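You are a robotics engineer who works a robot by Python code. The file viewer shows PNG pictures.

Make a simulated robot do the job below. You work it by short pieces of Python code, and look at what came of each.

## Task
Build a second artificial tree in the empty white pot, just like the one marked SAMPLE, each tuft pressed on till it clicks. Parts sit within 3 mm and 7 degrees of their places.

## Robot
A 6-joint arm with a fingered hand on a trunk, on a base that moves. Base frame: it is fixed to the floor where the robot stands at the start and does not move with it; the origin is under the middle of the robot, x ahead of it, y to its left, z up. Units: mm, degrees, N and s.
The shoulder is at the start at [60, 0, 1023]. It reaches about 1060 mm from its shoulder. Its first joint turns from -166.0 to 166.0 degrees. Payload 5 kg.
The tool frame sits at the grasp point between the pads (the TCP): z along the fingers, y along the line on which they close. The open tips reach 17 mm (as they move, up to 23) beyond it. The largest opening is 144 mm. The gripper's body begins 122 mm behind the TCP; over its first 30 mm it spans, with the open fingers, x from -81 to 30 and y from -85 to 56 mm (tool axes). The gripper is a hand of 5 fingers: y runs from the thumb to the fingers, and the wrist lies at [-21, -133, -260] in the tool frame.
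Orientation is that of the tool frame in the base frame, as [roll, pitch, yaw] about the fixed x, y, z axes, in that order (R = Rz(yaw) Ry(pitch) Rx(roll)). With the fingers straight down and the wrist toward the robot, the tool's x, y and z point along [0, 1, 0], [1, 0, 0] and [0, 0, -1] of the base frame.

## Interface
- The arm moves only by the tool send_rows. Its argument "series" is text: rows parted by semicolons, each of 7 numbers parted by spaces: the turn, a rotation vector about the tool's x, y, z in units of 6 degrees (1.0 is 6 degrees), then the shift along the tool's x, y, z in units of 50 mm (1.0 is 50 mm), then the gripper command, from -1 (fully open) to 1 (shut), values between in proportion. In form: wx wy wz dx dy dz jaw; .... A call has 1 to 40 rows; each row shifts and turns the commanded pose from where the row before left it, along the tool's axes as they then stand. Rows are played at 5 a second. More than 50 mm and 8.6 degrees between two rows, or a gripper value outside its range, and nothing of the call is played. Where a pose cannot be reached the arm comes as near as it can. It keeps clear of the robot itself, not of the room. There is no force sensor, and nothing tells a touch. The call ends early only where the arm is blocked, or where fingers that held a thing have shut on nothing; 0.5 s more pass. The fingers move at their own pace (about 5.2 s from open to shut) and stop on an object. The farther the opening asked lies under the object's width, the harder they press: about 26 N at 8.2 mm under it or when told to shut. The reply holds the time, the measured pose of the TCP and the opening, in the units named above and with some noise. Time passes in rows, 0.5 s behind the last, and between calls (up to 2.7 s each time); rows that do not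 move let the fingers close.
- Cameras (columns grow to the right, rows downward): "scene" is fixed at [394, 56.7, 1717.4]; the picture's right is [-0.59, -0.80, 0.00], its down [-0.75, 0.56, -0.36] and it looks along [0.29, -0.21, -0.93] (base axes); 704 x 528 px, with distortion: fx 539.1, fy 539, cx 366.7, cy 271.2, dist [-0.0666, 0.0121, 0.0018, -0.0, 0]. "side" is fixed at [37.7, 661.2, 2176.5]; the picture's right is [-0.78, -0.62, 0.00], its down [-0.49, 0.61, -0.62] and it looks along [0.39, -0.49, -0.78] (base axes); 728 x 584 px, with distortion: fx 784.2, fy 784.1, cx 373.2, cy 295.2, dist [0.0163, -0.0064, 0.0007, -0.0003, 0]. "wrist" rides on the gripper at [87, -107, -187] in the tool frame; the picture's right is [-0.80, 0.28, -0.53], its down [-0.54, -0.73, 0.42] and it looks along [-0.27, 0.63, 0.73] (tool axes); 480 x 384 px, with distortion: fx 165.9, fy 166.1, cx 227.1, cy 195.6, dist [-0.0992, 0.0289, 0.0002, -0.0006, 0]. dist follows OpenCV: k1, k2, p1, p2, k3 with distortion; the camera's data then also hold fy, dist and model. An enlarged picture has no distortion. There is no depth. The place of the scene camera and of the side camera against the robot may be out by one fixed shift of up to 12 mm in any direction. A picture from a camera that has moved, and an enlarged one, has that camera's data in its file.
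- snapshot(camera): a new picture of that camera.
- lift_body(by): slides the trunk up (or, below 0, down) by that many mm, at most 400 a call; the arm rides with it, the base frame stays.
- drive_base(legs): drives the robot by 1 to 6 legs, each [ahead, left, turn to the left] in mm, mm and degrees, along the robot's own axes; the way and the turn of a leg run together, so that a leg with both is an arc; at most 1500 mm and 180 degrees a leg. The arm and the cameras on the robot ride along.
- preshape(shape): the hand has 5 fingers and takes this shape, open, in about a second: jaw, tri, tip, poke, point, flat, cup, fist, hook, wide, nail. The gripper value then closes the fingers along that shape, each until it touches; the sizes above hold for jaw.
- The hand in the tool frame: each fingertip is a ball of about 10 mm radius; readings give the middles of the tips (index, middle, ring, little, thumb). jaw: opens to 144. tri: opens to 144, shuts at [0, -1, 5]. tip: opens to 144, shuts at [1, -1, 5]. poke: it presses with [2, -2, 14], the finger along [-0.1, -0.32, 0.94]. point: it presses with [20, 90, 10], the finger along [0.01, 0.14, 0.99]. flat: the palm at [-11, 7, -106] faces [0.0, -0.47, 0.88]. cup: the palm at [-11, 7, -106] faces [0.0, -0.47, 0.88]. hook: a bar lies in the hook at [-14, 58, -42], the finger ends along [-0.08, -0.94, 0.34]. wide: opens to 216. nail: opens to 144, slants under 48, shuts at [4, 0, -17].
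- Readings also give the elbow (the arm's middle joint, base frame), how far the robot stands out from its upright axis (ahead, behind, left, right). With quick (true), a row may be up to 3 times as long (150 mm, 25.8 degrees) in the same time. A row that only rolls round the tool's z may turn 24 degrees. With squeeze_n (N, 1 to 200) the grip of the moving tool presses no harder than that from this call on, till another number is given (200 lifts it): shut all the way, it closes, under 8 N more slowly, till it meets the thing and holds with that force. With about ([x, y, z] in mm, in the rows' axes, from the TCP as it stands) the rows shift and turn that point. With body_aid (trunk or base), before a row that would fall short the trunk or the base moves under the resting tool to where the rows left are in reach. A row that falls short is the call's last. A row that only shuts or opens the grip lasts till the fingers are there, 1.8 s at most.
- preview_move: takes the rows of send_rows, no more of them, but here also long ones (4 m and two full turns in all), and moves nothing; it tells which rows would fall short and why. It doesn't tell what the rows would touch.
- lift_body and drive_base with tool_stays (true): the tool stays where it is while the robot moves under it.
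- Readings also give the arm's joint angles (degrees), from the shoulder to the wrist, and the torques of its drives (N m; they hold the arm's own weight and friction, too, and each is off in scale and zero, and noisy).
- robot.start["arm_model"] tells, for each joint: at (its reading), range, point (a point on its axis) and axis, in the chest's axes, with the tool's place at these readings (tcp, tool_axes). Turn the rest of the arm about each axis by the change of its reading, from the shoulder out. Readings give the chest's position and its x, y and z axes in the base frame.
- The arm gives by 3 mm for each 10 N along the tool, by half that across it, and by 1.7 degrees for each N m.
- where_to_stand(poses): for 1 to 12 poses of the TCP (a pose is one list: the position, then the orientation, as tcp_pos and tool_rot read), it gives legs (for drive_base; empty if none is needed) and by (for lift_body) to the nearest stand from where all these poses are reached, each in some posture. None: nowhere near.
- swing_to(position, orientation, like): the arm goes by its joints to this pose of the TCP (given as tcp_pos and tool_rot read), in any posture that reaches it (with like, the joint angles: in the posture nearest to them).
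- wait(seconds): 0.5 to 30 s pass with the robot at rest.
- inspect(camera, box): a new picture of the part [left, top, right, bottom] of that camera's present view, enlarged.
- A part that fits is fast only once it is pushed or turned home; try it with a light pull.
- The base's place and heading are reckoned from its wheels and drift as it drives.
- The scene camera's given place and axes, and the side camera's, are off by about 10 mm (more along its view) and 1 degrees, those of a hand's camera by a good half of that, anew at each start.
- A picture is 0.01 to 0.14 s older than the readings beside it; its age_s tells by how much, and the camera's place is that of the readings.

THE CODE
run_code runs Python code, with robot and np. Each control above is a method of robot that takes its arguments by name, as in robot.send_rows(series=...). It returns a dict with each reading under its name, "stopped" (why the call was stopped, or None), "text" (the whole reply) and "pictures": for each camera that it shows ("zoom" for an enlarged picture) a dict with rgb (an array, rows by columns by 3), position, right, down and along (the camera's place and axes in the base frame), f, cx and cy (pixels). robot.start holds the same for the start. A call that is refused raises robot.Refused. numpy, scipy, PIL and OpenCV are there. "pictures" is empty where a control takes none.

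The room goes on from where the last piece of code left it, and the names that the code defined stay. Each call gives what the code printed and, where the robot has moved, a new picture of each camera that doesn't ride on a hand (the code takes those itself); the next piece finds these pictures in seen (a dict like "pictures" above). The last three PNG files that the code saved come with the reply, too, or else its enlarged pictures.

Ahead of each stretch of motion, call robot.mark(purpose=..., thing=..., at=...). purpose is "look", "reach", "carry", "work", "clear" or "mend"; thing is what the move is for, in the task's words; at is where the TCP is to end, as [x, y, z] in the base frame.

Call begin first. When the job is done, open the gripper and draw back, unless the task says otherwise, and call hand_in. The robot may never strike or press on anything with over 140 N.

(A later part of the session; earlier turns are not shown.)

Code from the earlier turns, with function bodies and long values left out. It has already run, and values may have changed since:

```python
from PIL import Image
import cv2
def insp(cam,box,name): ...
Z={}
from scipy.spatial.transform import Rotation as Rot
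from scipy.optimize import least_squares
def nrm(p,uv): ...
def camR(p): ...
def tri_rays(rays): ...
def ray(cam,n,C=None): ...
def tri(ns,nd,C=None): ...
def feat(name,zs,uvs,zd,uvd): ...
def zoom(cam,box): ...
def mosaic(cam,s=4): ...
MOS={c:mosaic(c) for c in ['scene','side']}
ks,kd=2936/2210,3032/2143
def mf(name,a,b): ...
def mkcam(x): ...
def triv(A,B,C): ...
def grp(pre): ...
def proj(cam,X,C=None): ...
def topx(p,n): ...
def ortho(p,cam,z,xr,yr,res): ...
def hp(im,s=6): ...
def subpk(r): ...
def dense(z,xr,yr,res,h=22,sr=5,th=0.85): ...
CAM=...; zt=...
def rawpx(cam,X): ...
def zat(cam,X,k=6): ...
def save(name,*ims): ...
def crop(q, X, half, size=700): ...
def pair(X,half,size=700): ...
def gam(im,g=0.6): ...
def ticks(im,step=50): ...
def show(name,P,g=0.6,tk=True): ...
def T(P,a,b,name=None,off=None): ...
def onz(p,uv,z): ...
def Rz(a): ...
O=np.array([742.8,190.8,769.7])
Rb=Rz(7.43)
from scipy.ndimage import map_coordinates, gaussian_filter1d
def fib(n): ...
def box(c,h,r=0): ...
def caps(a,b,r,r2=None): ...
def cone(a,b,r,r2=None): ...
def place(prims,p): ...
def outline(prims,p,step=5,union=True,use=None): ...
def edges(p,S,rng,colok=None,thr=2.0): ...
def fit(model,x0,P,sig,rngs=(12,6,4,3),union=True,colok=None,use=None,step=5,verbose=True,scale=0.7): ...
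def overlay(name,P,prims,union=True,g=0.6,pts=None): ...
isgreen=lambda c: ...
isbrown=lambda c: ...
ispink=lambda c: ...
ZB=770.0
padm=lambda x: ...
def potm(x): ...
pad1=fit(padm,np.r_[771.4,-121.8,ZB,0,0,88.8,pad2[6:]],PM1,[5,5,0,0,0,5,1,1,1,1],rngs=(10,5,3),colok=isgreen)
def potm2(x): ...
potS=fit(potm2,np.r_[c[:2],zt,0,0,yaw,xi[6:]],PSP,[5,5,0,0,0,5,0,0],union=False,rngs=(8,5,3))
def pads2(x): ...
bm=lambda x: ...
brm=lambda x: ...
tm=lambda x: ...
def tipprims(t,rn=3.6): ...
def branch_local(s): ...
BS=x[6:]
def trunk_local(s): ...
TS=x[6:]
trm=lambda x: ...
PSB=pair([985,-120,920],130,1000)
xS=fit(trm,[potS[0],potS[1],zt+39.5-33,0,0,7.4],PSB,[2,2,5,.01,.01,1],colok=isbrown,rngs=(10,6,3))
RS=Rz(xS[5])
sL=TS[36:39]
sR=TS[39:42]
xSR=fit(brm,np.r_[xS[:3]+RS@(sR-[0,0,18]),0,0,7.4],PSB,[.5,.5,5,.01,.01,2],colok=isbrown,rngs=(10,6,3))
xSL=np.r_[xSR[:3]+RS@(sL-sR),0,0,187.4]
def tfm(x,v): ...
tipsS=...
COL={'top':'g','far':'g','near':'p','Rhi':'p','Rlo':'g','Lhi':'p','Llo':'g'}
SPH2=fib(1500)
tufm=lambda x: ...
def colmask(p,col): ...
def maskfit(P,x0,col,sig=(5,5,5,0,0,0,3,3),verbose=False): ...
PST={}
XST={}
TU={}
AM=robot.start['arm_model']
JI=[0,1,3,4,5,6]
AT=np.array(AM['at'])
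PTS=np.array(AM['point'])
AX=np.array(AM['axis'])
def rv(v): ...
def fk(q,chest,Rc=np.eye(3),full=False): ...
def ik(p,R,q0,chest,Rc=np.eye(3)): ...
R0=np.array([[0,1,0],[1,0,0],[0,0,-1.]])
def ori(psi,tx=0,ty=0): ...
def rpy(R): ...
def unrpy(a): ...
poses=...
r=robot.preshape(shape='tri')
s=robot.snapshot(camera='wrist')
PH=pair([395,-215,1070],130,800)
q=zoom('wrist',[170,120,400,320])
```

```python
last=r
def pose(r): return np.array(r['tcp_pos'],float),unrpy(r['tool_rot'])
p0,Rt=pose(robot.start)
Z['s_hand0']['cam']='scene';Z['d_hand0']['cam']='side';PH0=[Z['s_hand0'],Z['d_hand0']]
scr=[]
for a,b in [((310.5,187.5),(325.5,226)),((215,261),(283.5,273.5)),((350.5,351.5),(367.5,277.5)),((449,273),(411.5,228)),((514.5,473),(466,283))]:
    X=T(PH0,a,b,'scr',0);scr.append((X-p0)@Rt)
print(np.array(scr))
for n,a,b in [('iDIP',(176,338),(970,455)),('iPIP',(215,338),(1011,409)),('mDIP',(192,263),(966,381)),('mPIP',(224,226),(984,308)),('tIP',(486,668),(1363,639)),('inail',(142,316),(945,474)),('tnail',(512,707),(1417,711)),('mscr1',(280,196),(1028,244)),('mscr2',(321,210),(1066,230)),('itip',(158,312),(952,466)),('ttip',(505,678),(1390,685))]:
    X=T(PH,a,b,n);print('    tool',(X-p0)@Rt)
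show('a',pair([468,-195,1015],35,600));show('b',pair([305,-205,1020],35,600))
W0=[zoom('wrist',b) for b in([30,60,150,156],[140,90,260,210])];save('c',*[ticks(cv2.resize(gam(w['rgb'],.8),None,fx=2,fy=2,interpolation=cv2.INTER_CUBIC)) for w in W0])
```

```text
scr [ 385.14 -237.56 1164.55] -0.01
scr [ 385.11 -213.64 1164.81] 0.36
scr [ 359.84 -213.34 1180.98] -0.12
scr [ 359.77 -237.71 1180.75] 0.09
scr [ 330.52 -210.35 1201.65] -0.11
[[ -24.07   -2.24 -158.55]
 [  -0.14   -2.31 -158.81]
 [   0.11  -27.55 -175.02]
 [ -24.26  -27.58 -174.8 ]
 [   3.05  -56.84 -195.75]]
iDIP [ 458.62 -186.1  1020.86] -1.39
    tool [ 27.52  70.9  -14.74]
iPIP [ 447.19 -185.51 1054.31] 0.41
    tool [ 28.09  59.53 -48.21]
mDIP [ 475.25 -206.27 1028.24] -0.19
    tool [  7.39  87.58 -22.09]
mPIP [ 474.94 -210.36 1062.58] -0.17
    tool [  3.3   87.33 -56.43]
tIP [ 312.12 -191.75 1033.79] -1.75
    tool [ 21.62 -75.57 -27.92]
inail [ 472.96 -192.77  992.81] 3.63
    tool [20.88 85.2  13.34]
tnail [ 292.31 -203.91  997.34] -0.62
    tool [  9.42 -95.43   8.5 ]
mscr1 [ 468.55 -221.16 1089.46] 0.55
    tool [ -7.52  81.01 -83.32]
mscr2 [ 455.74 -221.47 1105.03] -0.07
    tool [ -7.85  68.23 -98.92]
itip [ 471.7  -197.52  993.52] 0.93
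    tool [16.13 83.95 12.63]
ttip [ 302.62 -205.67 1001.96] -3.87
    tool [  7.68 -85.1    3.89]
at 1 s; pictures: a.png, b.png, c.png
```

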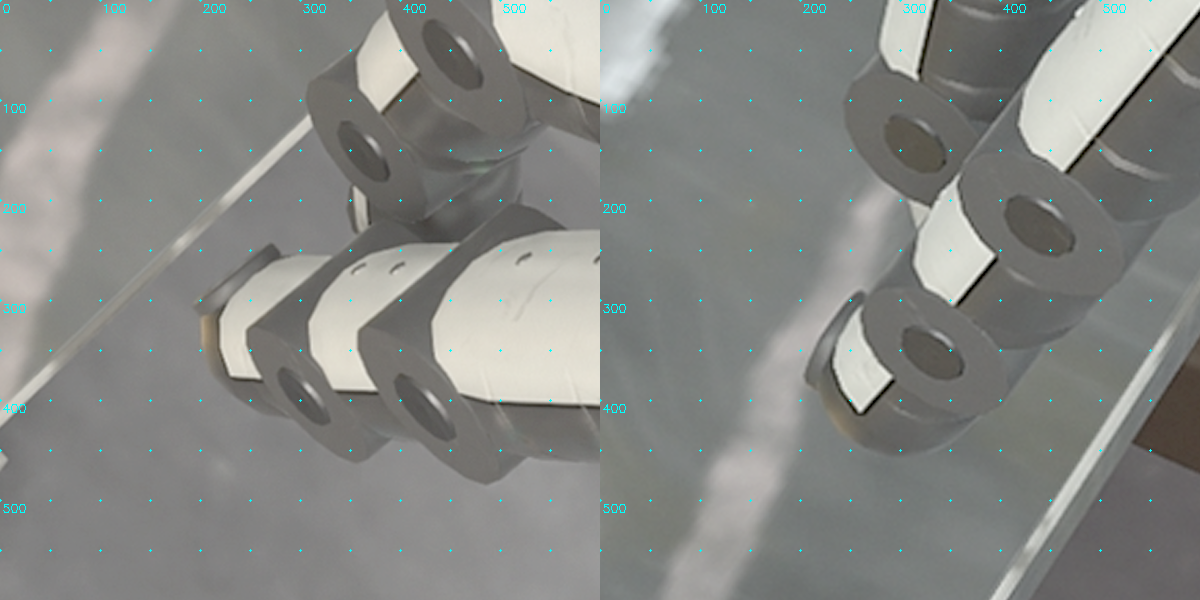

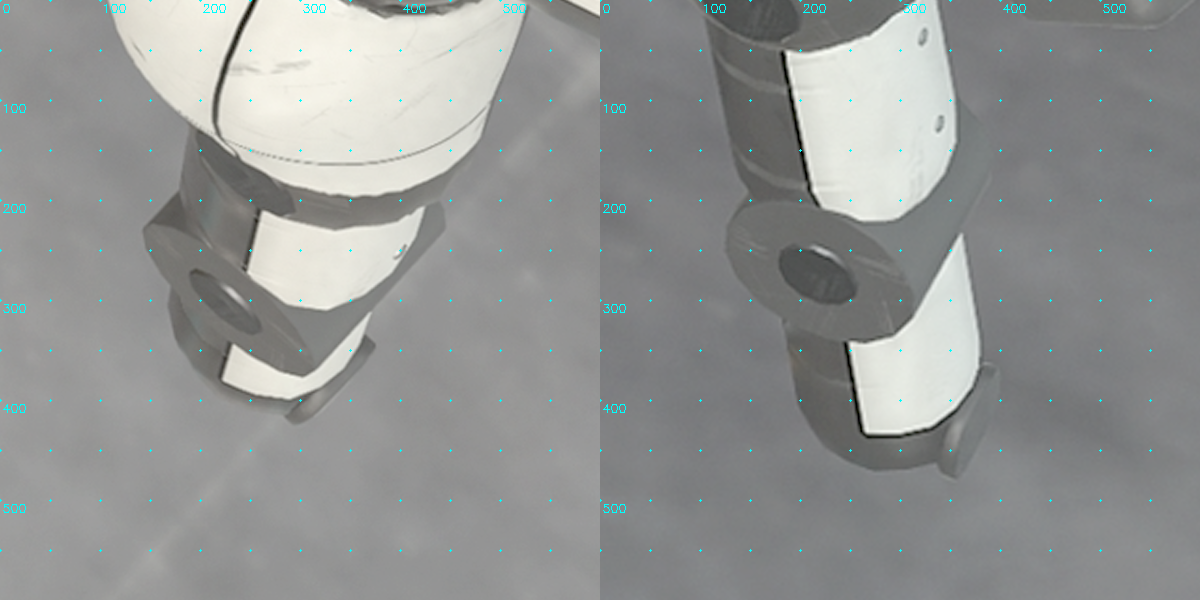

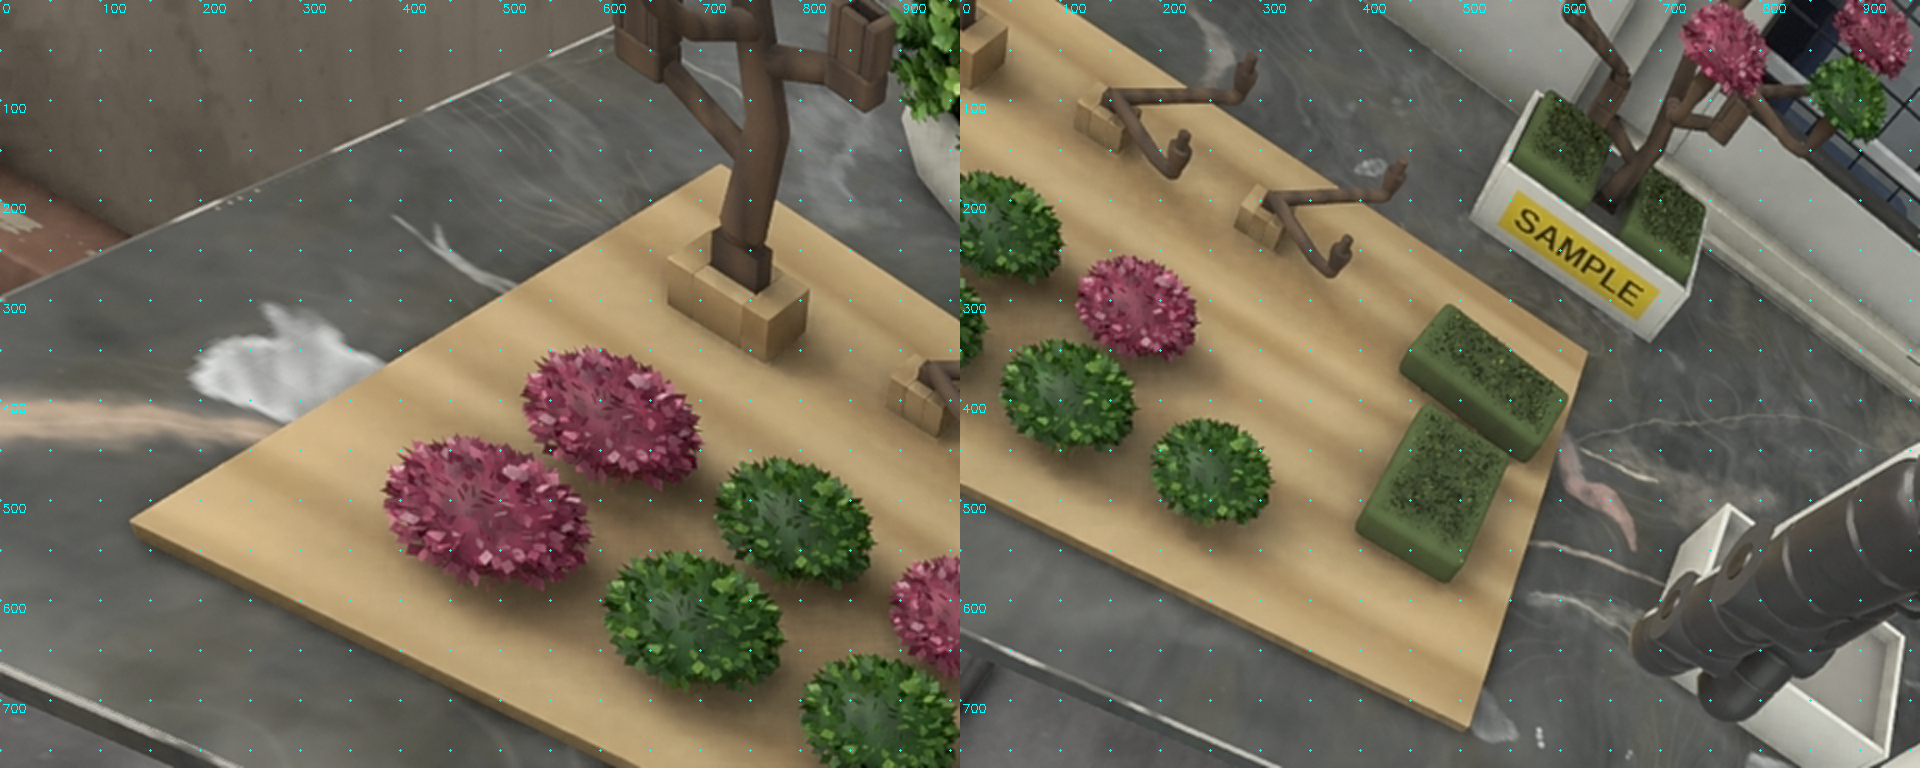

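```python
seq=[('start',[560,-420,950],0,0),('pad1',[771,-121,792],89,0),('padpot',[728,-403,825],0,0),('pad2',[673,-130,792],4,0),('trunk',[743,191,985],60,0),('trunkup',[728,-361,1080],53,0),
('b1',[765,0,799],-28,0),('b1pot',[708,-425,930],-35,0),('b1hi',[795,8,808],40,0),('b1potW',[743,-420,945],33,0),('b2',[750,90,799],-28,0),('W',[712,-300,900],-147,0),('Z',[748,-297,890],-215,0),('Zup',[748,-297,1030],-215,0),
('g7',[593,-41,796],40,0),('p4',[568,153,796],52,0),('Rhi',[761,-447,1020],55,0),('near',[667,-361,960],55,0),('top',[728,-361,1070],52,0)]
def evalstand(b,verbose=False):
    ch=np.array(b,float);q=AT.copy();prev=(np.array([387.7,-214,-17])+ch,0);Q=[]
    for n,p,psi,tx in seq:
        p=np.array(p,float);N=int(max(abs(psi-prev[1])/25,np.linalg.norm(p-prev[0])/150,1))+1
        for t in np.arange(1,N+1)/N:
            q,e=ik(prev[0]*(1-t)+p*t,ori(prev[1]*(1-t)+psi*t),q,ch);Q.append(np.r_[q,e])
        prev=(p,psi)
        if verbose: print('  ',n,q.round(0),round(e,1))
    Q=np.array(Q);print(b,'min',Q.min(0).round(0),'max',Q.max(0).round(0))
for b in [(150,-250,1023),(150,-250,900),(170,-250,850),(200,-250,850),(200,-250,780),(180,-200,880)]: evalstand(b)
evalstand((185,-260,860),True)
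print(robot.preview_move(series='0 0 0 1 0 0 -1')['text'])
```

```text
(150, -250, 1023) min [ -44.  -22.    0.   53.   23. -454. -251.    0.] max [ 46.  43.   0. 145. 298.  69. 120.   1.]
(150, -250, 900) min [ -44.  -26.    0.   45.  -99.   23. -130.    0.] max [ 46.  40.   0. 138.  30. 197. 137.  82.]
(170, -250, 850) min [ -46.  -29.    0.   41. -106.   31. -128.    0.] max [ 47.  35.   0. 137.  24. 189. 131. 115.]
(200, -250, 850) min [ -50.  -32.    0.   53.  -98.   30. -129.    0.] max [ 50.  29.   0. 140.  24. 192. 112. 107.]
(200, -250, 780) min [ -50.  -32.    0.   41. -191.   46. -227.    0.] max [ 50.  28.   0. 132.  17. 317. 130. 163.]
(180, -200, 880) min [ -42.  -28.    0.   46. -109.   26. -135.    0.] max [ 52.  35.   0. 143.  27. 189. 109. 101.]
   start [ 45. -32.   0. 123.   7.  75. -73.] 0.0
   pad1 [  -1.   19.    0.   94.   16.   83. -128.] 0.0
   padpot [ 25.  -7.   0. 121.  16.  40. -53.] 0.0
   pad2 [-19. -17.   0. 135. -27.  32.  21.] 0.0
   trunk [-36.  18.   0.  69.  -3.  70. -48.] 0.0
   trunkup [  28.    7.    0.   69.   -3.  117. -114.] 0.0
   b1 [-38.  11.   0. 104. -59.  65.  70.] 0.0
   b1pot [ 17. -15.   0. 114. -29.  55.  10.] 0.0
   b1hi [-20.  10.   0. 104.  13.  38. -46.] 0.0
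   b1potW [ 32.   3.   0.  93.  12.  83. -97.] 0.0
   b2 [-46.  19.   0.  94. -61.  74.  72.] 0.0
   W [ -5.  20.   0.  78. -82. 152.  86.] 0.0
   Z [  9.  32.   0.  62. -85. 192. 108.] 0.0
   Zup [  9.  23.   0.  58. -84. 193. 111.] 74.7
   g7 [-24. -23.   0. 139.  11.  34. -39.] 0.0
   p4 [-49.  -4.   0. 123.  -3.  29. -14.] 0.0
   Rhi [  34.   19.    0.   63.   -3.  118. -124.] 0.0
   near [  31.   -4.    0.   99.    6.  101. -121.] 0.0
   top [  28.    6.    0.   72.   -1.  114. -112.] 0.0
(185, -260, 860) min [ -49.  -32.    0.   53. -101.   29. -128.    0.] max [ 48.  32.   0. 139.  25. 193. 111. 103.]
would fall short: row 1 (row 1: the arm would meet the robot's body; short by 27.0 mm and 0.0 degrees; the last pose is in reach with the trunk moved by 100.0 mm; with body_aid the robot looks for a place from which the rows are in reach)
fingertips at the last pose, as now bent (base frame): [[469.0, -152.0, 1001.0], [470.0, -176.0, 1000.0], [378.0, -200.0, 1082.0], [375.0, -216.0, 1086.0], [305.0, -164.0, 1003.0]]
at 1 s; pictures: scene, side
```

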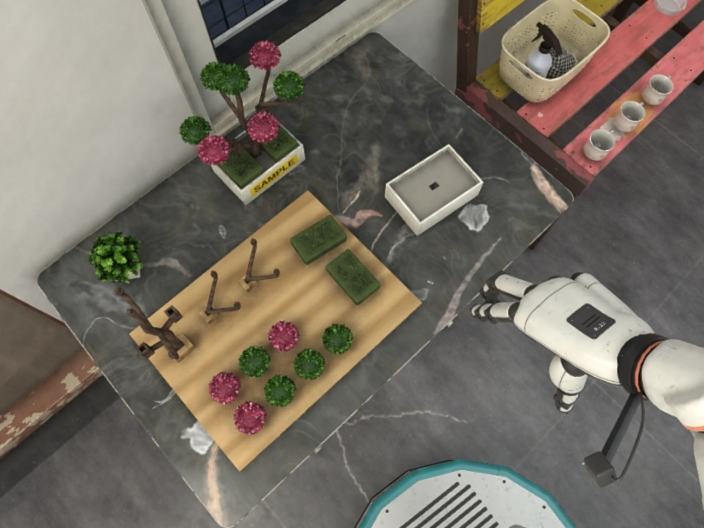

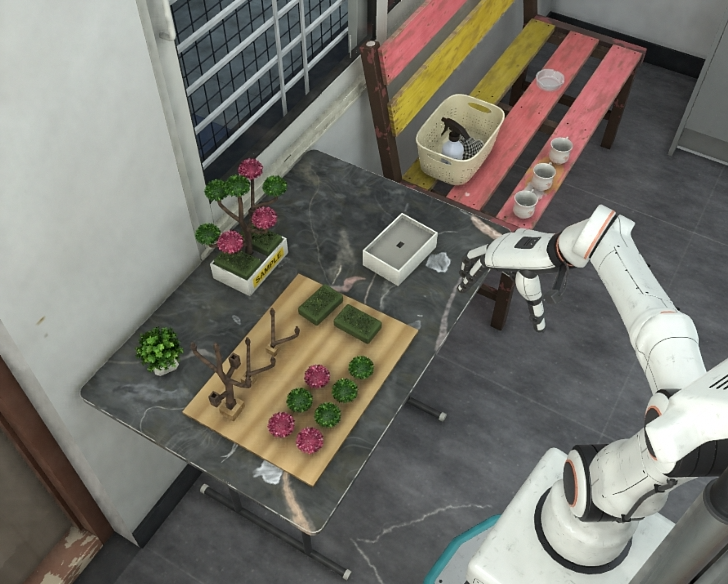

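```python
seq=[('pad1',[771,-121,792],89,0),('padpot',[728,-403,825],0,0),('padpot2',[728,-318,860],0,0),('pad2up',[673,-130,850],4,0),('pad2',[673,-130,792],4,0),('trunk',[743,191,985],60,0),('trunkup',[728,-361,1060],53,0),
('b1hi',[795,8,808],40,0),('b1potW',[743,-420,945],33,0),('b2',[785,95,808],40,0),('W',[712,-300,900],-147,1),('Wup',[712,-260,950],-147,1),('mid',[700,-150,900],-50,0),
('g7up',[600,-41,860],40,0),('g7',[593,-41,796],40,0),('p4',[568,153,796],60,0),('Rhi',[761,-447,1030],55,0),('near',[667,-361,1000],55,0),('top',[728,-361,1070],52,0)]
print('wrist at tx=-20',ori(0,-20)@[-21,-133,-260])
def evalstand(b,verbose=False,TX=-20):
    ch=np.array(b,float);q=np.array([0,20,0,90,16,80,-120.]);prev=(np.array(seq[0][1]),89,0);Q=[]
    for n,p,psi,tx in seq:
        p=np.array(p,float);N=int(max(abs(psi-prev[1])/35,np.linalg.norm(p-prev[0])/250,1))+1;tx*=TX
        for t in np.arange(1,N+1)/N:
            q,e=ik(prev[0]*(1-t)+p*t,ori(prev[1]*(1-t)+psi*t,prev[2]*(1-t)+tx*t),q,ch);Q.append(np.r_[q,e])
        prev=(p,psi,tx)
        if verbose: print('  ',n,q.round(0),round(e,1))
    Q=np.array(Q);print(b,'min',Q.min(0).round(0),'max',Q.max(0).round(0))
for b in [(100,-150,930),(100,-200,900),(130,-200,900),(130,-200,950),(110,-250,930),(130,-130,960),(100,-200,960),(130,-250,930)]: evalstand(b)
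evalstand((120,-200,930),True)
```

```text
wrist at tx=-20 [-213.9   -21.    198.83]
(100, -150, 930) min [ -26.  -12.    0.  -52. -203.   16. -250.    0.] max [ 38.  88.   0. 135.  29. 329.  88.  86.]
(100, -200, 900) min [ -32.  -13.    0.   25. -118.   21. -133.    0.] max [ 34.  47.   0. 133.  31. 173.  83. 112.]
(130, -200, 900) min [ -35.  -18.    0.   42. -112.   21. -134.    0.] max [ 36.  42.   0. 137.  31. 170.  85.  93.]
(130, -200, 950) min [ -34.  -14.    0.   54. -206.   11. -248.    0.] max [ 36.  45.   0. 140.  35. 336.  92.  64.]
(110, -250, 930) min [ -38.  -10.    0.   50. -113.   17. -129.    0.] max [ 31.  47.   0. 134.  35. 174.  87. 103.]
(130, -130, 960) min [ -25.  -15.    0.   36. -125.   11. -142.    0.] max [ 41.  47.   0. 142.  50. 180.  94.  39.]
(100, -200, 960) min [ -32.   -9.    0.   46. -208.   10. -253.    0.] max [ 34.  50.   0. 136.  35. 336.  91.  71.]
(130, -250, 930) min [ -40.  -13.    0.   56. -109.   17. -130.    0.] max [ 32.  44.   0. 137.  34. 172.  89.  92.]
   pad1 [   5.   34.    0.   83.   15.   84. -134.] 0.0
   padpot [ 28.  11.   0. 112.  27.  34. -64.] 0.0
   padpot2 [ 19.   3.   0. 115.  16.  33. -45.] 0.0
   pad2up [ -6.  -8.   0. 128. -10.  26.  -2.] 0.0
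   pad2 [ -6.  -2.   0. 132. -10.  15.   4.] 0.0
   trunk [-27.  22.   0.  74.   6.  64. -59.] 0.0
   trunkup [  30.   19.    0.   67.    2.  108. -117.] 0.0
   b1hi [-11.  21.   0. 100.  26.  35. -64.] 0.0
   b1potW [  34.   18.    0.   84.   15.   78. -101.] 0.0
   b2 [-20.  23.   0.  97.  18.  31. -47.] 0.0
   W [  -3.   43.    0.   62. -134.  193.   41.] 32.8
   Wup [  -6.   38.    0.   62. -134.  193.   41.] 64.0
   mid [ -18.    1.    0.  112. -202.  291.  -74.] 0.0
   g7up [ -10.  -13.    0.  132. -136.  322. -225.] 0.0
   g7 [ -10.   -8.    0.  138. -126.  331. -241.] 0.0
   p4 [ -34.    4.    0.  125. -131.  333. -235.] 0.0
   Rhi [  35.   36.    0.   46. -102.  241. -225.] 0.0
   near [  33.   10.    0.   87. -112.  260. -242.] 0.0
   top [  30.   19.    0.   65. -108.  251. -225.] 0.0
(120, -200, 930) min [ -34.  -14.    0.   46. -203.   15. -244.    0.] max [ 35.  43.   0. 138.  32. 333.  89.  64.]
at 1 s; pictures: none, as the robot has not moved
```

```python
for TX in(10,20):
  for b in [(100,-200,900),(130,-200,900),(110,-250,900),(130,-250,930),(120,-280,900),(140,-300,900)]: evalstand(b,TX=TX)
evalstand((120,-260,900),True,15)
```

```text
(100, -200, 900) min [ -32.  -13.    0.   25.  -74.   21. -133.    0.] max [ 34.  46.   0. 133.  31. 147.  95.   0.]
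(130, -200, 900) min [ -35.  -18.    0.   42.  -70.   21. -134.    0.] max [ 36.  36.   0. 137.  31. 141.  98.   0.]
(110, -250, 900) min [ -38.  -12.    0.   47.  -73.   22. -128.    0.] max [ 31.  33.   0. 132.  29. 148.  99.   0.]
(130, -250, 930) min [ -40.  -13.    0.   60.  -65.   17. -130.    0.] max [ 32.  32.   0. 137.  34. 136. 106.   0.]
(120, -280, 900) min [ -42.  -11.    0.   56.  -72.   24. -126.    0.] max [ 29.  32.   0. 132.  29. 148. 102.   0.]
(140, -300, 900) min [ -46.  -13.    0.   59.  -69.   24. -124.    0.] max [ 28.  29.   0. 134.  30. 146. 106.   0.]
(100, -200, 900) min [ -32.  -13.    0.   25.  -61.   21. -133.    0.] max [ 34.  46.   0. 133.  31. 132. 103.   0.]
(130, -200, 900) min [ -35.  -18.    0.   42.  -60.   21. -134.    0.] max [ 36.  36.   0. 137.  31. 125. 104.   0.]
(110, -250, 900) min [ -38.  -12.    0.   47.  -62.   22. -128.    0.] max [ 31.  33.   0. 132.  29. 127. 108.   0.]
(130, -250, 930) min [ -40.  -13.    0.   60.  -61.   17. -130.    0.] max [ 32.  32.   0. 137.  34. 119. 112.   0.]
(120, -280, 900) min [ -42.  -11.    0.   56.  -62.   24. -126.    0.] max [ 29.  32.   0. 132.  29. 127. 111.   0.]
(140, -300, 900) min [ -46.  -13.    0.   59.  -63.   24. -124.    0.] max [ 28.  29.   0. 134.  30. 126. 114.   0.]
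   pad1 [  -0.   32.    0.   82.   16.   84. -128.] 0.0
   padpot [ 22.   5.   0. 114.  19.  33. -50.] 0.0
   padpot2 [ 11.  -1.   0. 116.   4.  34. -29.] 0.0
   pad2up [-15.  -8.   0. 124. -23.  33.  14.] 0.0
   pad2 [-15.  -4.   0. 129. -26.  23.  23.] 0.0
   trunk [-32.  28.   0.  61.  -0.  70. -52.] 0.0
   trunkup [  24.   15.    0.   68.    2.  107. -110.] 0.0
   b1hi [-17.  22.   0.  95.  17.  37. -50.] 0.0
   b1potW [ 28.  13.   0.  87.  14.  77. -94.] 0.0
   b2 [-26.  25.   0.  89.   8.  35. -35.] 0.0
   W [ -1.  21.   0.  79. -54. 123. 106.] 0.0
   Wup [ -5.  21.   0.  72. -61. 136. 100.] 0.0
   mid [-25.   4.   0. 105. -62.  79.  67.] 0.0
   g7up [-19. -12.   0. 127.  13.  38. -46.] 0.0
   g7 [-20.  -9.   0. 133.  25.  27. -53.] 0.0
   p4 [-40.   7.   0. 116.  22.  28. -51.] 0.0
   Rhi [  31.   29.    0.   52.   -1.  116. -120.] 0.0
   near [  27.    5.    0.   89.    7.   99. -117.] 0.0
   top [  24.   15.    0.   66.    1.  108. -108.] 0.0
(120, -260, 900) min [ -40.  -13.    0.   52.  -64.   23. -128.    0.] max [ 31.  32.   0. 133.  29. 136. 106.   0.]
at 1 s; pictures: none, as the robot has not moved
```

```python
SCR=np.array(scr[:4]);PC=SCR.mean(0)
e1=SCR[1]+SCR[2]-SCR[0]-SCR[3];e1/=np.linalg.norm(e1);e2=SCR[0]+SCR[1]-SCR[2]-SCR[3];e2-=e1*(e1@e2);e2/=np.linalg.norm(e2)
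def rectify(q,c,a,b,half,res):
    s=np.arange(-round(half/res),round(half/res)+1)*res;G=c+s[None,:,None]*a+s[:,None,None]*b
    uv=topx(q,proj(q['cam'],G)).astype(np.float32);return cv2.remap(q['rgb'],uv[...,0],uv[...,1],cv2.INTER_CUBIC)
g32=lambda im:cv2.GaussianBlur(cv2.cvtColor(im,cv2.COLOR_RGB2GRAY).astype(np.float32),(0,0),1.2)
PREF=g32(rectify(PH0[0],p0+Rt@PC,Rt@e1,Rt@e2,24,0.15))
def plate(pv,Rv,dbg=False,sr=15):
    c=pv+Rv@PC;a=Rv@e1;b=Rv@e2;ns=[];ims=[];sc=[]
    for cam in['scene','side']:
        q=zat(cam,c);im=rectify(q,c,a,b,24+sr,.15);r=cv2.matchTemplate(g32(im),PREF,cv2.TM_CCOEFF_NORMED);_,m,_,(x,y)=cv2.minMaxLoc(r)
        c2=c+((x-(r.shape[1]-1)/2)*a+(y-(r.shape[0]-1)/2)*b)*.15
        im=rectify(q,c2,a,b,24,.15);g=g32(im);ims.append(im);n=[];ss=[m]
        for S in SCR:
            u,v=(S-PC)@e1,(S-PC)@e2;j,i=int(round(160+u/.15)),int(round(160+v/.15))
            k=subpk(cv2.matchTemplate(g[i-22:i+23,j-22:j+23],PREF[i-14:i+15,j-14:j+15],cv2.TM_CCOEFF_NORMED)) or (8,8,0)
            n.append(proj(cam,c2+(u+(k[0]-8)*.15)*a+(v+(k[1]-8)*.15)*b));ss.append(k[2])
        ns.append(np.array(n));sc.append(ss)
    X,e=triv(ns[0],ns[1],CAM);est=X-SCR@Rv.T
    if dbg: save('plate',*ims);print('plate',np.round(sc,2).tolist(),e,est.std(0))
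    return np.median(est,0),np.min(sc)
print(plate(*pose(last),True),last['tcp_pos'])
robot.mark(purpose='reach',thing='moss pad',at=[771,-128,792])
r=robot.drive_base(legs=[[120,-255,0]]);print(r['text'])
print(plate(*pose(r),True)[0]-r['tcp_pos'])
r=robot.lift_body(by=-120);print(r['text']);last=r
print(plate(*pose(r),True)[0]-r['tcp_pos'])
```

```text
plate [[1.0, 0.97, 0.96, 0.97, 0.98], [0.95, 0.0, 0.89, 0.91, 0.0]] [-0.86 -0.14 -0.24 -0.88] [0.09 0.13 0.49]
(array([ 387.57, -213.07, 1006.51]), np.float64(0.0)) [387.6, -213.6, 1006.2]
time: 3.0
tcp_pos: [510.5, -473.5, 1006.3]
tool_rot: [-180.0, 0.0, 90.2]
opening: 143.1
shape: tri
fingertips: [[12.0, 81.4, 5.1], [-12.4, 81.5, 6.3], [-35.6, -10.7, -78.9], [-52.1, -12.0, -88.6], [0.3, -82.8, 3.3]]
joint angles: [50.4, -21.7, 0.0, 131.2, 20.6, 59.8, -85.1]
joint torques: [0.11, -9.85, -0.36, -15.48, 1.91, -0.15, -0.02]
elbow: [121.7, -187.5, 1367.2]
trunk travel left (down, up): [-432.0, 158.0]
robot x, y, heading: [121.5, -263.8, -0.0]
stands out: [495.0, 319.0, 319.0, 319.0]
chest position: [121.0, -261.0, 1023.9]
chest axes: [[1.0, 0.0035, 0.0001], [-0.0035, 1.0, -0.0003], [-0.0001, 0.0003, 1.0]]
plate [[0.97, 0.0, 0.88, 0.92, 0.0], [0.92, 0.0, 0.0, 0.0, 0.0]] [-0.74 -1.41 -1.34 -0.75] [0.13 0.56 0.34]
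[-1.99  3.28 -0.  ]
time: 5.0
tcp_pos: [511.1, -474.1, 885.8]
tool_rot: [-180.0, 0.0, 90.2]
opening: 143.1
shape: tri
fingertips: [[12.0, 81.4, 5.1], [-12.4, 81.5, 6.3], [-35.6, -10.7, -78.9], [-52.1, -12.0, -88.6], [0.3, -82.8, 3.3]]
joint angles: [50.4, -21.7, 0.0, 131.1, 20.5, 59.8, -85.0]
joint torques: [0.3, -9.42, -0.32, -15.49, 1.92, -0.12, -0.12]
elbow: [120.0, -190.4, 1247.2]
trunk travel left (down, up): [-312.0, 278.0]
robot x, y, heading: [121.6, -263.8, -0.0]
stands out: [496.0, 319.0, 319.0, 319.0]
chest position: [121.2, -261.2, 902.7]
chest axes: [[1.0, 0.0035, 0.0], [-0.0035, 1.0, 0.0], [0.0, 0.0, 1.0]]
plate [[0.98, 0.93, 0.91, 0.93, 0.91], [0.94, 0.0, 0.0, 0.0, 0.0]] [-1.09 -0.99 -0.91 -1.09] [0.05 0.2  0.17]
[-1.89  1.93  1.49]
at 5 s; pictures: scene, side, plate.png
```

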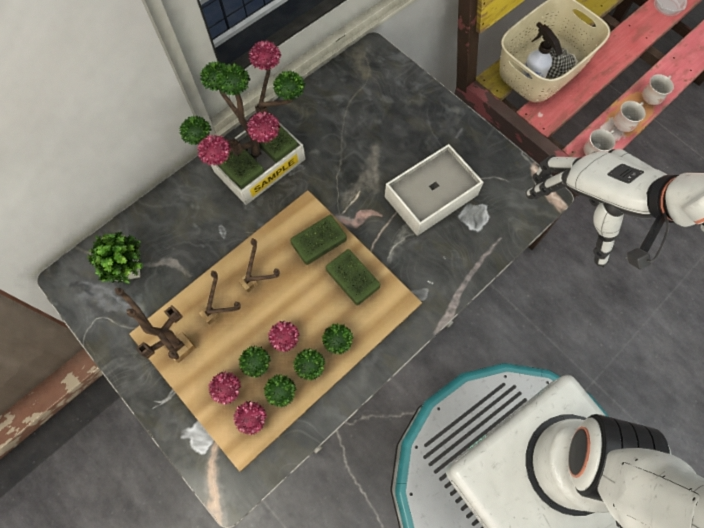

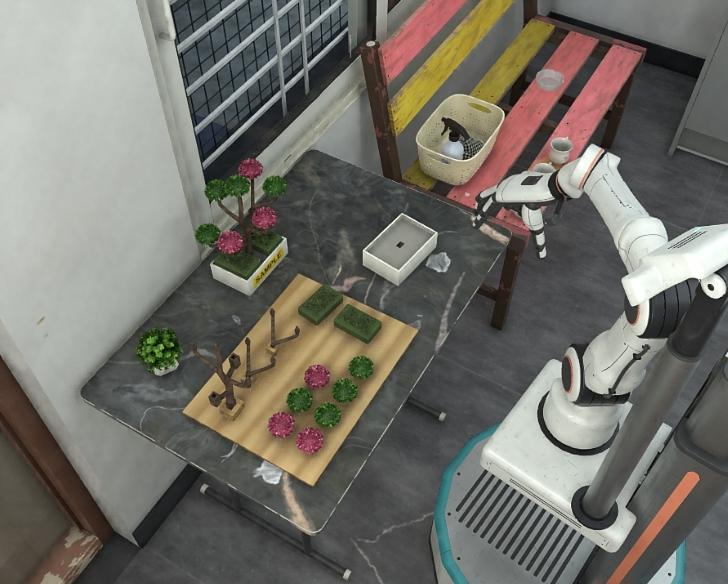

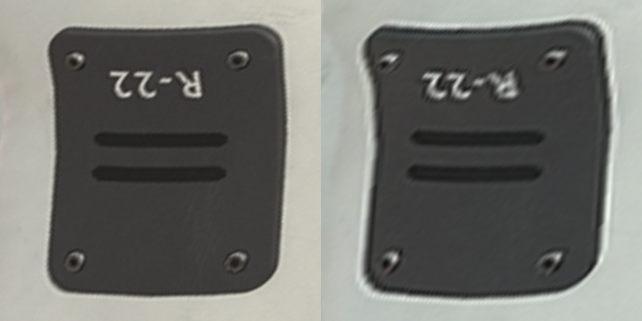

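```python
e3=np.cross(e1,e2);e3*=-np.sign(e3[2])
def psurf(h,half=22,res=.15):
    s=np.arange(-round(half/res),round(half/res)+1)*res;u,v=np.meshgrid(s,s);U,V=u/12,v/15
    return PC+u[...,None]*e1+v[...,None]*e2+(h[0]+h[1]*U+h[2]*U*U+h[3]*V+h[4]*V*V+h[5]*U*V)[...,None]*e3
def samp(q,G):
    if '_g' not in q: q['_g']=np.minimum(cv2.cvtColor(q['rgb'],cv2.COLOR_RGB2GRAY),255).astype(np.float32)
    uv=topx(q,proj(q['cam'],G));return map_coordinates(q['_g'],[uv[...,1],uv[...,0]],order=1,mode='nearest').astype(np.float32)
def nz(g,s=2.5):
    g=cv2.GaussianBlur(g,(0,0),s)-cv2.GaussianBlur(g,(0,0),3*s);return g/np.sqrt(cv2.GaussianBlur(g*g,(0,0),4*s)+9)
def resh(h):
    G=psurf(h,res=.25)@Rt.T+p0;return (nz(samp(PH0[0],G),1.5)-nz(samp(PH0[1],G),1.5)).ravel().astype(float)
def gn(f,x,step,n=8):
    x=np.array(x,float)
    for i in range(n):
        r=f(x);J=np.array([(f(x+d)-f(x-d))/(2*d.sum()) for d in np.diag(np.broadcast_to(step,x.shape))]).T
        w=1/(1+(r/(3*np.median(abs(r))+1e-9))**2);x-=np.linalg.solve((J.T*w)@J,(J.T*w)@r)
    return x
HP=gn(resh,[1.2,0,-1.2,0,0,0],.1,15);print(HP)
GP=psurf(HP,res=.25);PREF=nz(samp(PH0[0],GP@Rt.T+p0),1.5)
def plate(pv,Rv,dbg=False,cams=('scene','side')):
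    rays=[];ims=[];sc=[]
    for cam in cams:
        c=pv+Rv@PC;q=zat(cam,c);a=Rv@e1;b=Rv@e2
        big=nz(cv2.cvtColor(rectify(q,c,a,b,40,.25),cv2.COLOR_RGB2GRAY).astype(np.float32),1.5)
        r=cv2.matchTemplate(cv2.GaussianBlur(big,(0,0),2),PREF,cv2.TM_CCOEFF_NORMED);_,m,_,(x,y)=cv2.minMaxLoc(r)
        d=((x-(r.shape[1]-1)/2)*a+(y-(r.shape[0]-1)/2)*b)*.25;o,Rc=CAM[cam];v=(c-o)/np.linalg.norm(c-o);d-=v*(d@v)
        u1=np.cross(v,Rc[:,0]);u2=np.cross(v,u1);G=GP@Rv.T+pv+d
        x=gn(lambda x:(nz(samp(q,G+x[0]*u1+x[1]*u2),1.5)-PREF).ravel().astype(float),[0,0],.15,10);d=d+x[0]*u1+x[1]*u2
        g=samp(q,GP@Rv.T+pv+d);sc.append(np.corrcoef(nz(g,1.5).ravel(),PREF.ravel())[0,1]);ims.append(cv2.cvtColor(g.astype(np.uint8),cv2.COLOR_GRAY2RGB));rays.append((o,c+d-o))
    X,e=tri_rays(rays);plate.rays=rays;plate.sc=sc
    if dbg: save('plate',*ims)
    print('plate score',np.round(sc,2),'miss',round(2*e[0],2))
    return X-Rv@PC
LOG=[]
def logplate(r,guess=None,dbg=False):
    p,R=pose(r);pv=plate(p if guess is None else guess,R,dbg);LOG.append(dict(r={k:v for k,v in r.items() if k!='pictures'},c=pv+R@PC,rays=plate.rays,sc=plate.sc));print('plate-based minus reading',pv-p);return pv
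logplate(last,dbg=True)
p,R=pose(last);ft=np.array(last['fingertips'])@R.T+p
PF=pair(ft[0]+[0,0,8],32,600);PG=pair(ft[4]+[0,6,8],32,600);show('a',PF);show('b',PG)
```

```text
[ 0.54 -0.29 -0.95  0.09  0.29  0.02]
plate score [0.95 0.82] miss 0.06
plate-based minus reading [-2.48  2.5   2.67]
at 5 s; pictures: plate.png, a.png, b.png
```

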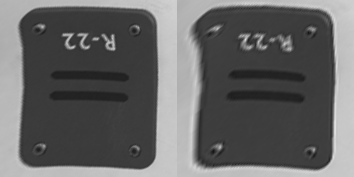

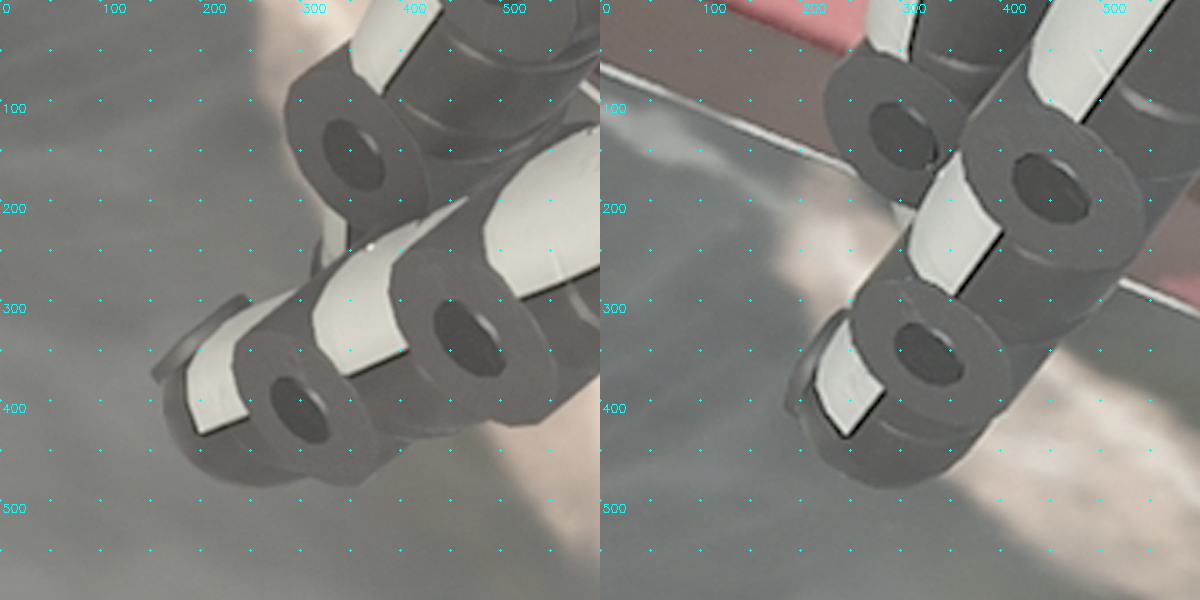

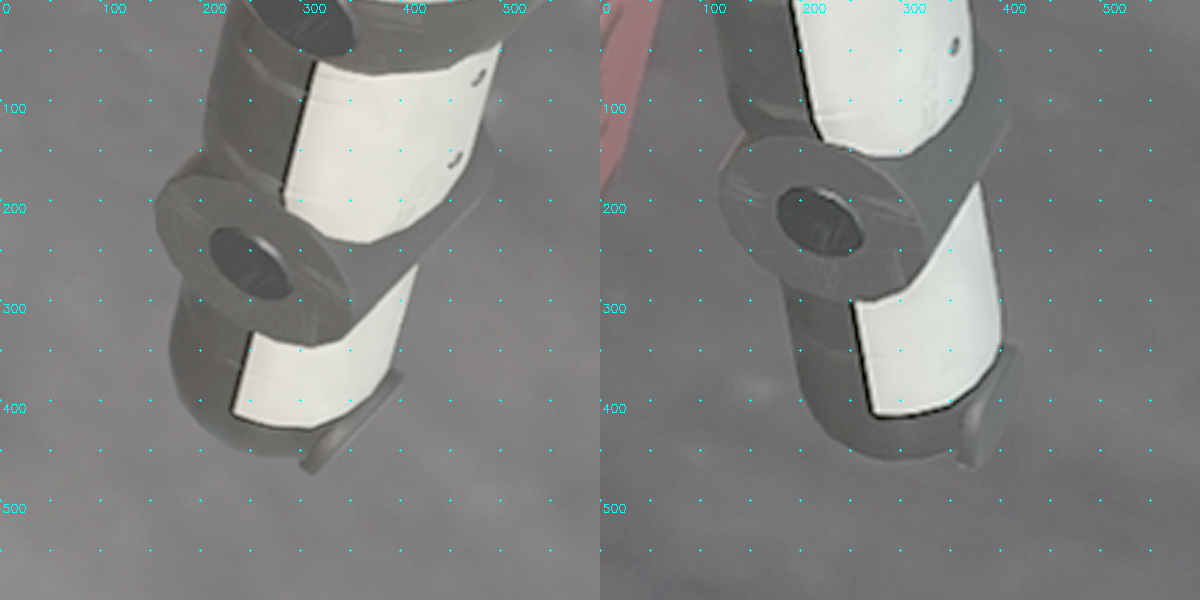

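```python
def ballfit(P,X,r,up):
    m=lambda x:[np.r_[x[:3]+x[3]*SPH2,x[:3]+up+[x[4],x[5],0]+x[3]*SPH2]]
    # use only the lower part of the outline
    global outline
    o0=outline
    def o1(*a,**k):
        S=o0(*a,**k);w=(S[:,0]>=1500)*(1-S[:,2])+(S[:,1]>=1500)*S[:,2];return S[w<.5]
    outline=o1
    try: x=fit(m,np.r_[X,r,0,0],P,[3,3,3,1,3,3],rngs=(8,5,4),scale=1.5)
    finally: outline=o0
    return x,m(x)
xa,ma=ballfit(PF,T(PF,(256,394),(893,396),'i'),9.8,np.array([-9,0,22]));xb,mb=ballfit(PG,T(PG,(277,351),(900,357),'t'),11,np.array([6,0,25]))
print(xa[:3]-ft[0],xb[:3]-ft[4])
for n,P,a,b in [('iDIP',PF,(300,410),(929,354)),('iPIP',PF,(470,338),(1051,188)),('mDIP',PF,(354,155),(903,135)),('tIP',PG,(250,263),(820,222))]:
    print(n,(T(P,a,b)-p-(xa[:3]-ft[0]+xb[:3]-ft[4])/2)@R)
overlay('a',PF,ma);overlay('b',PG,mb)
```

```text
i [ 587.68 -453.61  883.75] 0.58
fit [ 587.55 -453.52  884.5    10.1     0.37    3.64] 
   sd [0.05 0.1  0.14 0.02 0.12 0.43] n [69, 78] med 0.74
t [ 425.62 -464.86  886.01] 0.22
fit [ 425.28 -464.37  886.62   10.97    7.19   -5.33] 
   sd [0.02 0.08 0.11 0.01 0.76 1.07] n [100, 101] med 0.6
[-4.9   8.29  3.8 ] [-3.02  9.72  4.12]
iDIP [ 22.12  71.7  -15.37]
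iPIP [ 23.65  60.26 -48.89]
mDIP [ -2.4   90.74 -16.26]
tIP [ 13.5  -73.73 -24.08]
at 5 s; pictures: a.png, b.png
```

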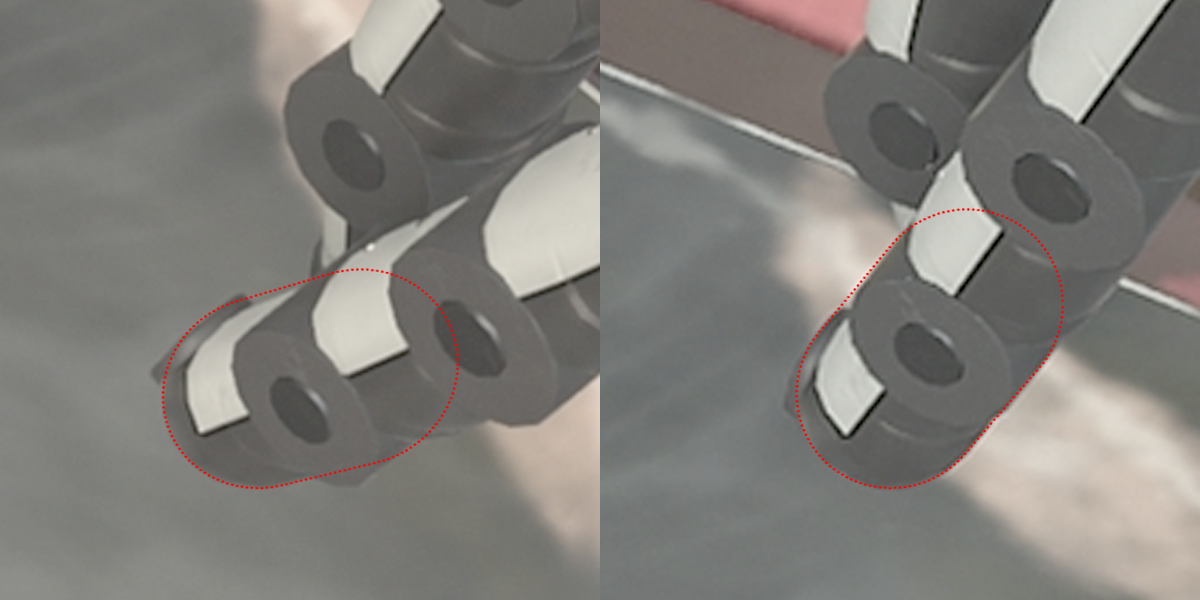

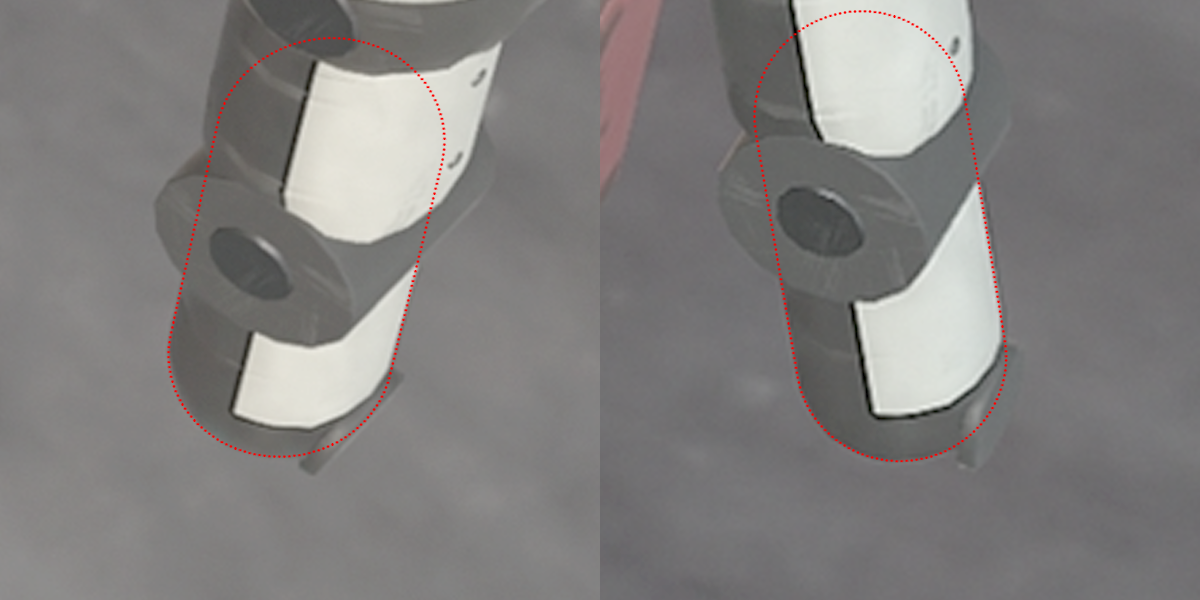

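```python
BALLS=[(ft[0].copy(),xa[:3].copy()),(ft[4].copy(),xb[:3].copy())]
B0=np.array([700,-250,900.]);HE=np.array([-4,9,4, 0,0,-.4, -10, 0,0,0.])
def RVB(h=None): return rv(np.radians((HE if h is None else h)[3:6]))
def b2v(p,h=None):
    h=HE if h is None else h;return (1+h[6]/1000)*(np.asarray(p)-B0)@RVB(h).T+B0+h[:3]
def v2b(p): return (np.asarray(p)-B0-HE[:3])@RVB()/(1+HE[6]/1000)+B0
def calib(verbose=True):
    global HE
    L=[l for l in LOG if min(l['sc'])>0.6]
    def res(h):
        r=[(b2v(pose(l['r'])[0]+pose(l['r'])[1]@(PC+h[7:10]),h)-l['c'])/.3 for l in L]+[(b2v(b,h)-v)/.5 for b,v in BALLS]
        return np.concatenate(r+[h[3:5]/.08,[(h[5]+.3)/.6,(h[6]+8)/8],h[7:10]/20])
    s=least_squares(res,HE,loss='soft_l1');HE=s.x
    if verbose: print('HE',HE);print((s.fun[:3*len(L)]*.3).reshape(-1,3)[-6:])
def vpose(r=None):
    p,R=pose(r or last);return b2v(p),RVB()@R
def hand(dbg=False,log=True):
    p,R=vpose();off=R@((1+HE[6]/1000)*(PC+HE[7:10])-PC);pv=plate(p+off,R,dbg)
    if log: LOG.append(dict(r={k:v for k,v in last.items() if k!='pictures'},c=pv+R@PC,rays=plate.rays,sc=plate.sc))
    print('hand seen minus read',pv-off-p);return pv-off
calib()
CMD=list(pose(last));OPEN=144.
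def jawv(o): return float(np.clip(1-o/72,-1,1))
def torows(ps,Rs,os):
    p,R=CMD[0].copy(),CMD[1].copy();rows=[]
    for a,b,o in zip(ps,Rs,os):
        w=np.round(np.degrees(Rot.from_matrix(R.T@b).as_rotvec())/6,4);d=np.round(R.T@(a-p)/50,4)
        rows.append(' '.join('%.4f'%v for v in np.r_[w,d,jawv(o)]));p=p+R@d*50;R=R@rv(np.radians(w*6))
    return rows,p,R
def path(wps,v=42,w=7.8,blend=60,acc=0.34,end=0.25,jw=5.4):
    # wps: (position, R, opening) in the cameras' frame; corners are rounded
    P=[CMD[0]]+[v2b(a[0]) for a in wps];Rs=[CMD[1]]+[RVB().T@a[1] for a in wps];Os=[OPEN]+[a[2] for a in wps]
    Q=Rot.from_matrix(Rs).as_quat()
    for i in range(1,len(Q)): Q[i]*=1 if Q[i]@Q[i-1]>=0 else -1
    K=np.c_[P,Q,Os];D=[K[0]];t=np.linspace(0,1,60)[1:,None]
    for i in range(1,len(K)):
        if i<len(K)-1:
            bl=wps[i-1][3] if len(wps[i-1])>3 else blend
            fa=min(.5 if i>1 else .9,bl/(np.linalg.norm(K[i,:3]-K[i-1,:3])+1e-6));fb=min(.5 if i<len(K)-2 else .9,bl/(np.linalg.norm(K[i,:3]-K[i+1,:3])+1e-6))
            a=K[i]+fa*(K[i-1]-K[i]);b=K[i]+fb*(K[i+1]-K[i]);D+=list(D[-1]*(1-t)+a*t);D+=list((1-t)**2*a+2*t*(1-t)*K[i]+t*t*b)
        else: D+=list(D[-1]*(1-t)+K[i]*t)
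    D=np.array(D);RR=Rot.from_quat(D[:,3:7])
    ds=np.maximum(np.maximum(np.linalg.norm(np.diff(D[:,:3],axis=0),axis=1)/v,np.degrees((RR[:-1].inv()*RR[1:]).magnitude())/w),abs(np.diff(D[:,7]))/jw)+1e-9
    s=np.r_[0,np.cumsum(ds)];n=1
    while True:
        i=np.arange(n);sp=np.minimum(1,np.minimum((i+1)*acc,(n-i)*end))
        if sp.sum()>=s[-1]: break
        n+=1
    si=np.cumsum(sp)/sp.sum()*s[-1];E=np.array([np.interp(si,s,D[:,k]) for k in range(8)]).T
    return E[:,:3],Rot.from_quat(E[:,3:7]).as_matrix(),E[:,7]
HIST=[]
def brief(r):
    p,R=pose(r)
    print('t',r['time'],'stopped',r['stopped'],'| V',b2v(p),'| read-cmd',p-CMD[0],np.degrees(Rot.from_matrix(R@CMD[1].T).as_rotvec()),'| open',r['opening'],'tips',[r['fingertips'][i] for i in(0,1,4)])
    print('   q',r['joint angles'],'tau',r['joint torques'],'chest',r['chest position'])
def play(ps,Rs,os,**kw):
    global last,OPEN
    for i in range(0,len(ps),40):
        rows,p,R=torows(ps[i:i+40],Rs[i:i+40],os[i:i+40]);r=robot.send_rows(series='; '.join(rows),**kw)
        CMD[0],CMD[1]=p,R;OPEN=float(os[i:i+40][-1]);last=r;HIST.append(dict({k:v for k,v in r.items() if k!='pictures'},cmd=(p,R)));brief(r)
        extra=[l for l in r['text'].split('\n') if l.split(':')[0] not in robot.start]
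        if extra: print('   NOTE',extra)
        if r['stopped']: raise RuntimeError(r['stopped'])
    return r
def check(pl):
    t=robot.preview_move(series='; '.join(torows(*[a[::-1][::1+len(a)//41][::-1] for a in pl])[0]))['text'].split('\n')[0];print(len(pl[0]),'rows;',t);return 'would fall short' not in t or 'none' in t.lower()
def go(wps,kw={},**k):
    pl=path(wps,**k)
    if not check(pl): raise RuntimeError('preview')
    return play(*pl,**kw)
def grip(o,n=1,**kw): return play([CMD[0]]*n,[CMD[1]]*n,[o]*n,**kw)
def mark(purpose,thing,pv): robot.mark(purpose=purpose,thing=thing,at=[round(float(a),1) for a in v2b(pv)])
UP=np.array([0,0,1.])
g1=np.r_[pad1[:2],ZB+18+8];Rg=ori(88.83)
pl=path([(np.array([755,-160,890]),ori(80),112),(g1+35*UP,Rg,112)])
print(check(pl));print(np.c_[pl[0],pl[2]])
```

```text
HE [ -4.46   5.16   3.72  -0.     0.01  -0.43 -11.13  -6.89   1.47  -0.62]
[[-0.  0. -0.]]
15 rows; every row is in reach
True
[[ 519.44 -463.68  885.81  142.93]
 [ 535.76 -443.29  885.83  140.82]
 [ 559.04 -414.2   885.87  137.82]
 [ 581.66 -385.94  885.9   134.91]
 [ 603.82 -358.25  885.93  132.05]
 [ 625.72 -330.89  885.96  129.23]
 [ 647.54 -303.62  885.99  126.42]
 [ 669.47 -276.23  886.02  123.6 ]
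 [ 691.68 -248.48  886.05  120.74]
 [ 714.36 -220.13  886.08  117.81]
 [ 737.22 -190.82  883.76  114.95]
 [ 757.52 -160.84  869.35  112.83]
 [ 768.35 -141.14  850.12  112.1 ]
 [ 773.28 -129.99  834.56  112.  ]
 [ 775.44 -124.7   826.48  112.  ]]
at 5 s; pictures: scene, side
```

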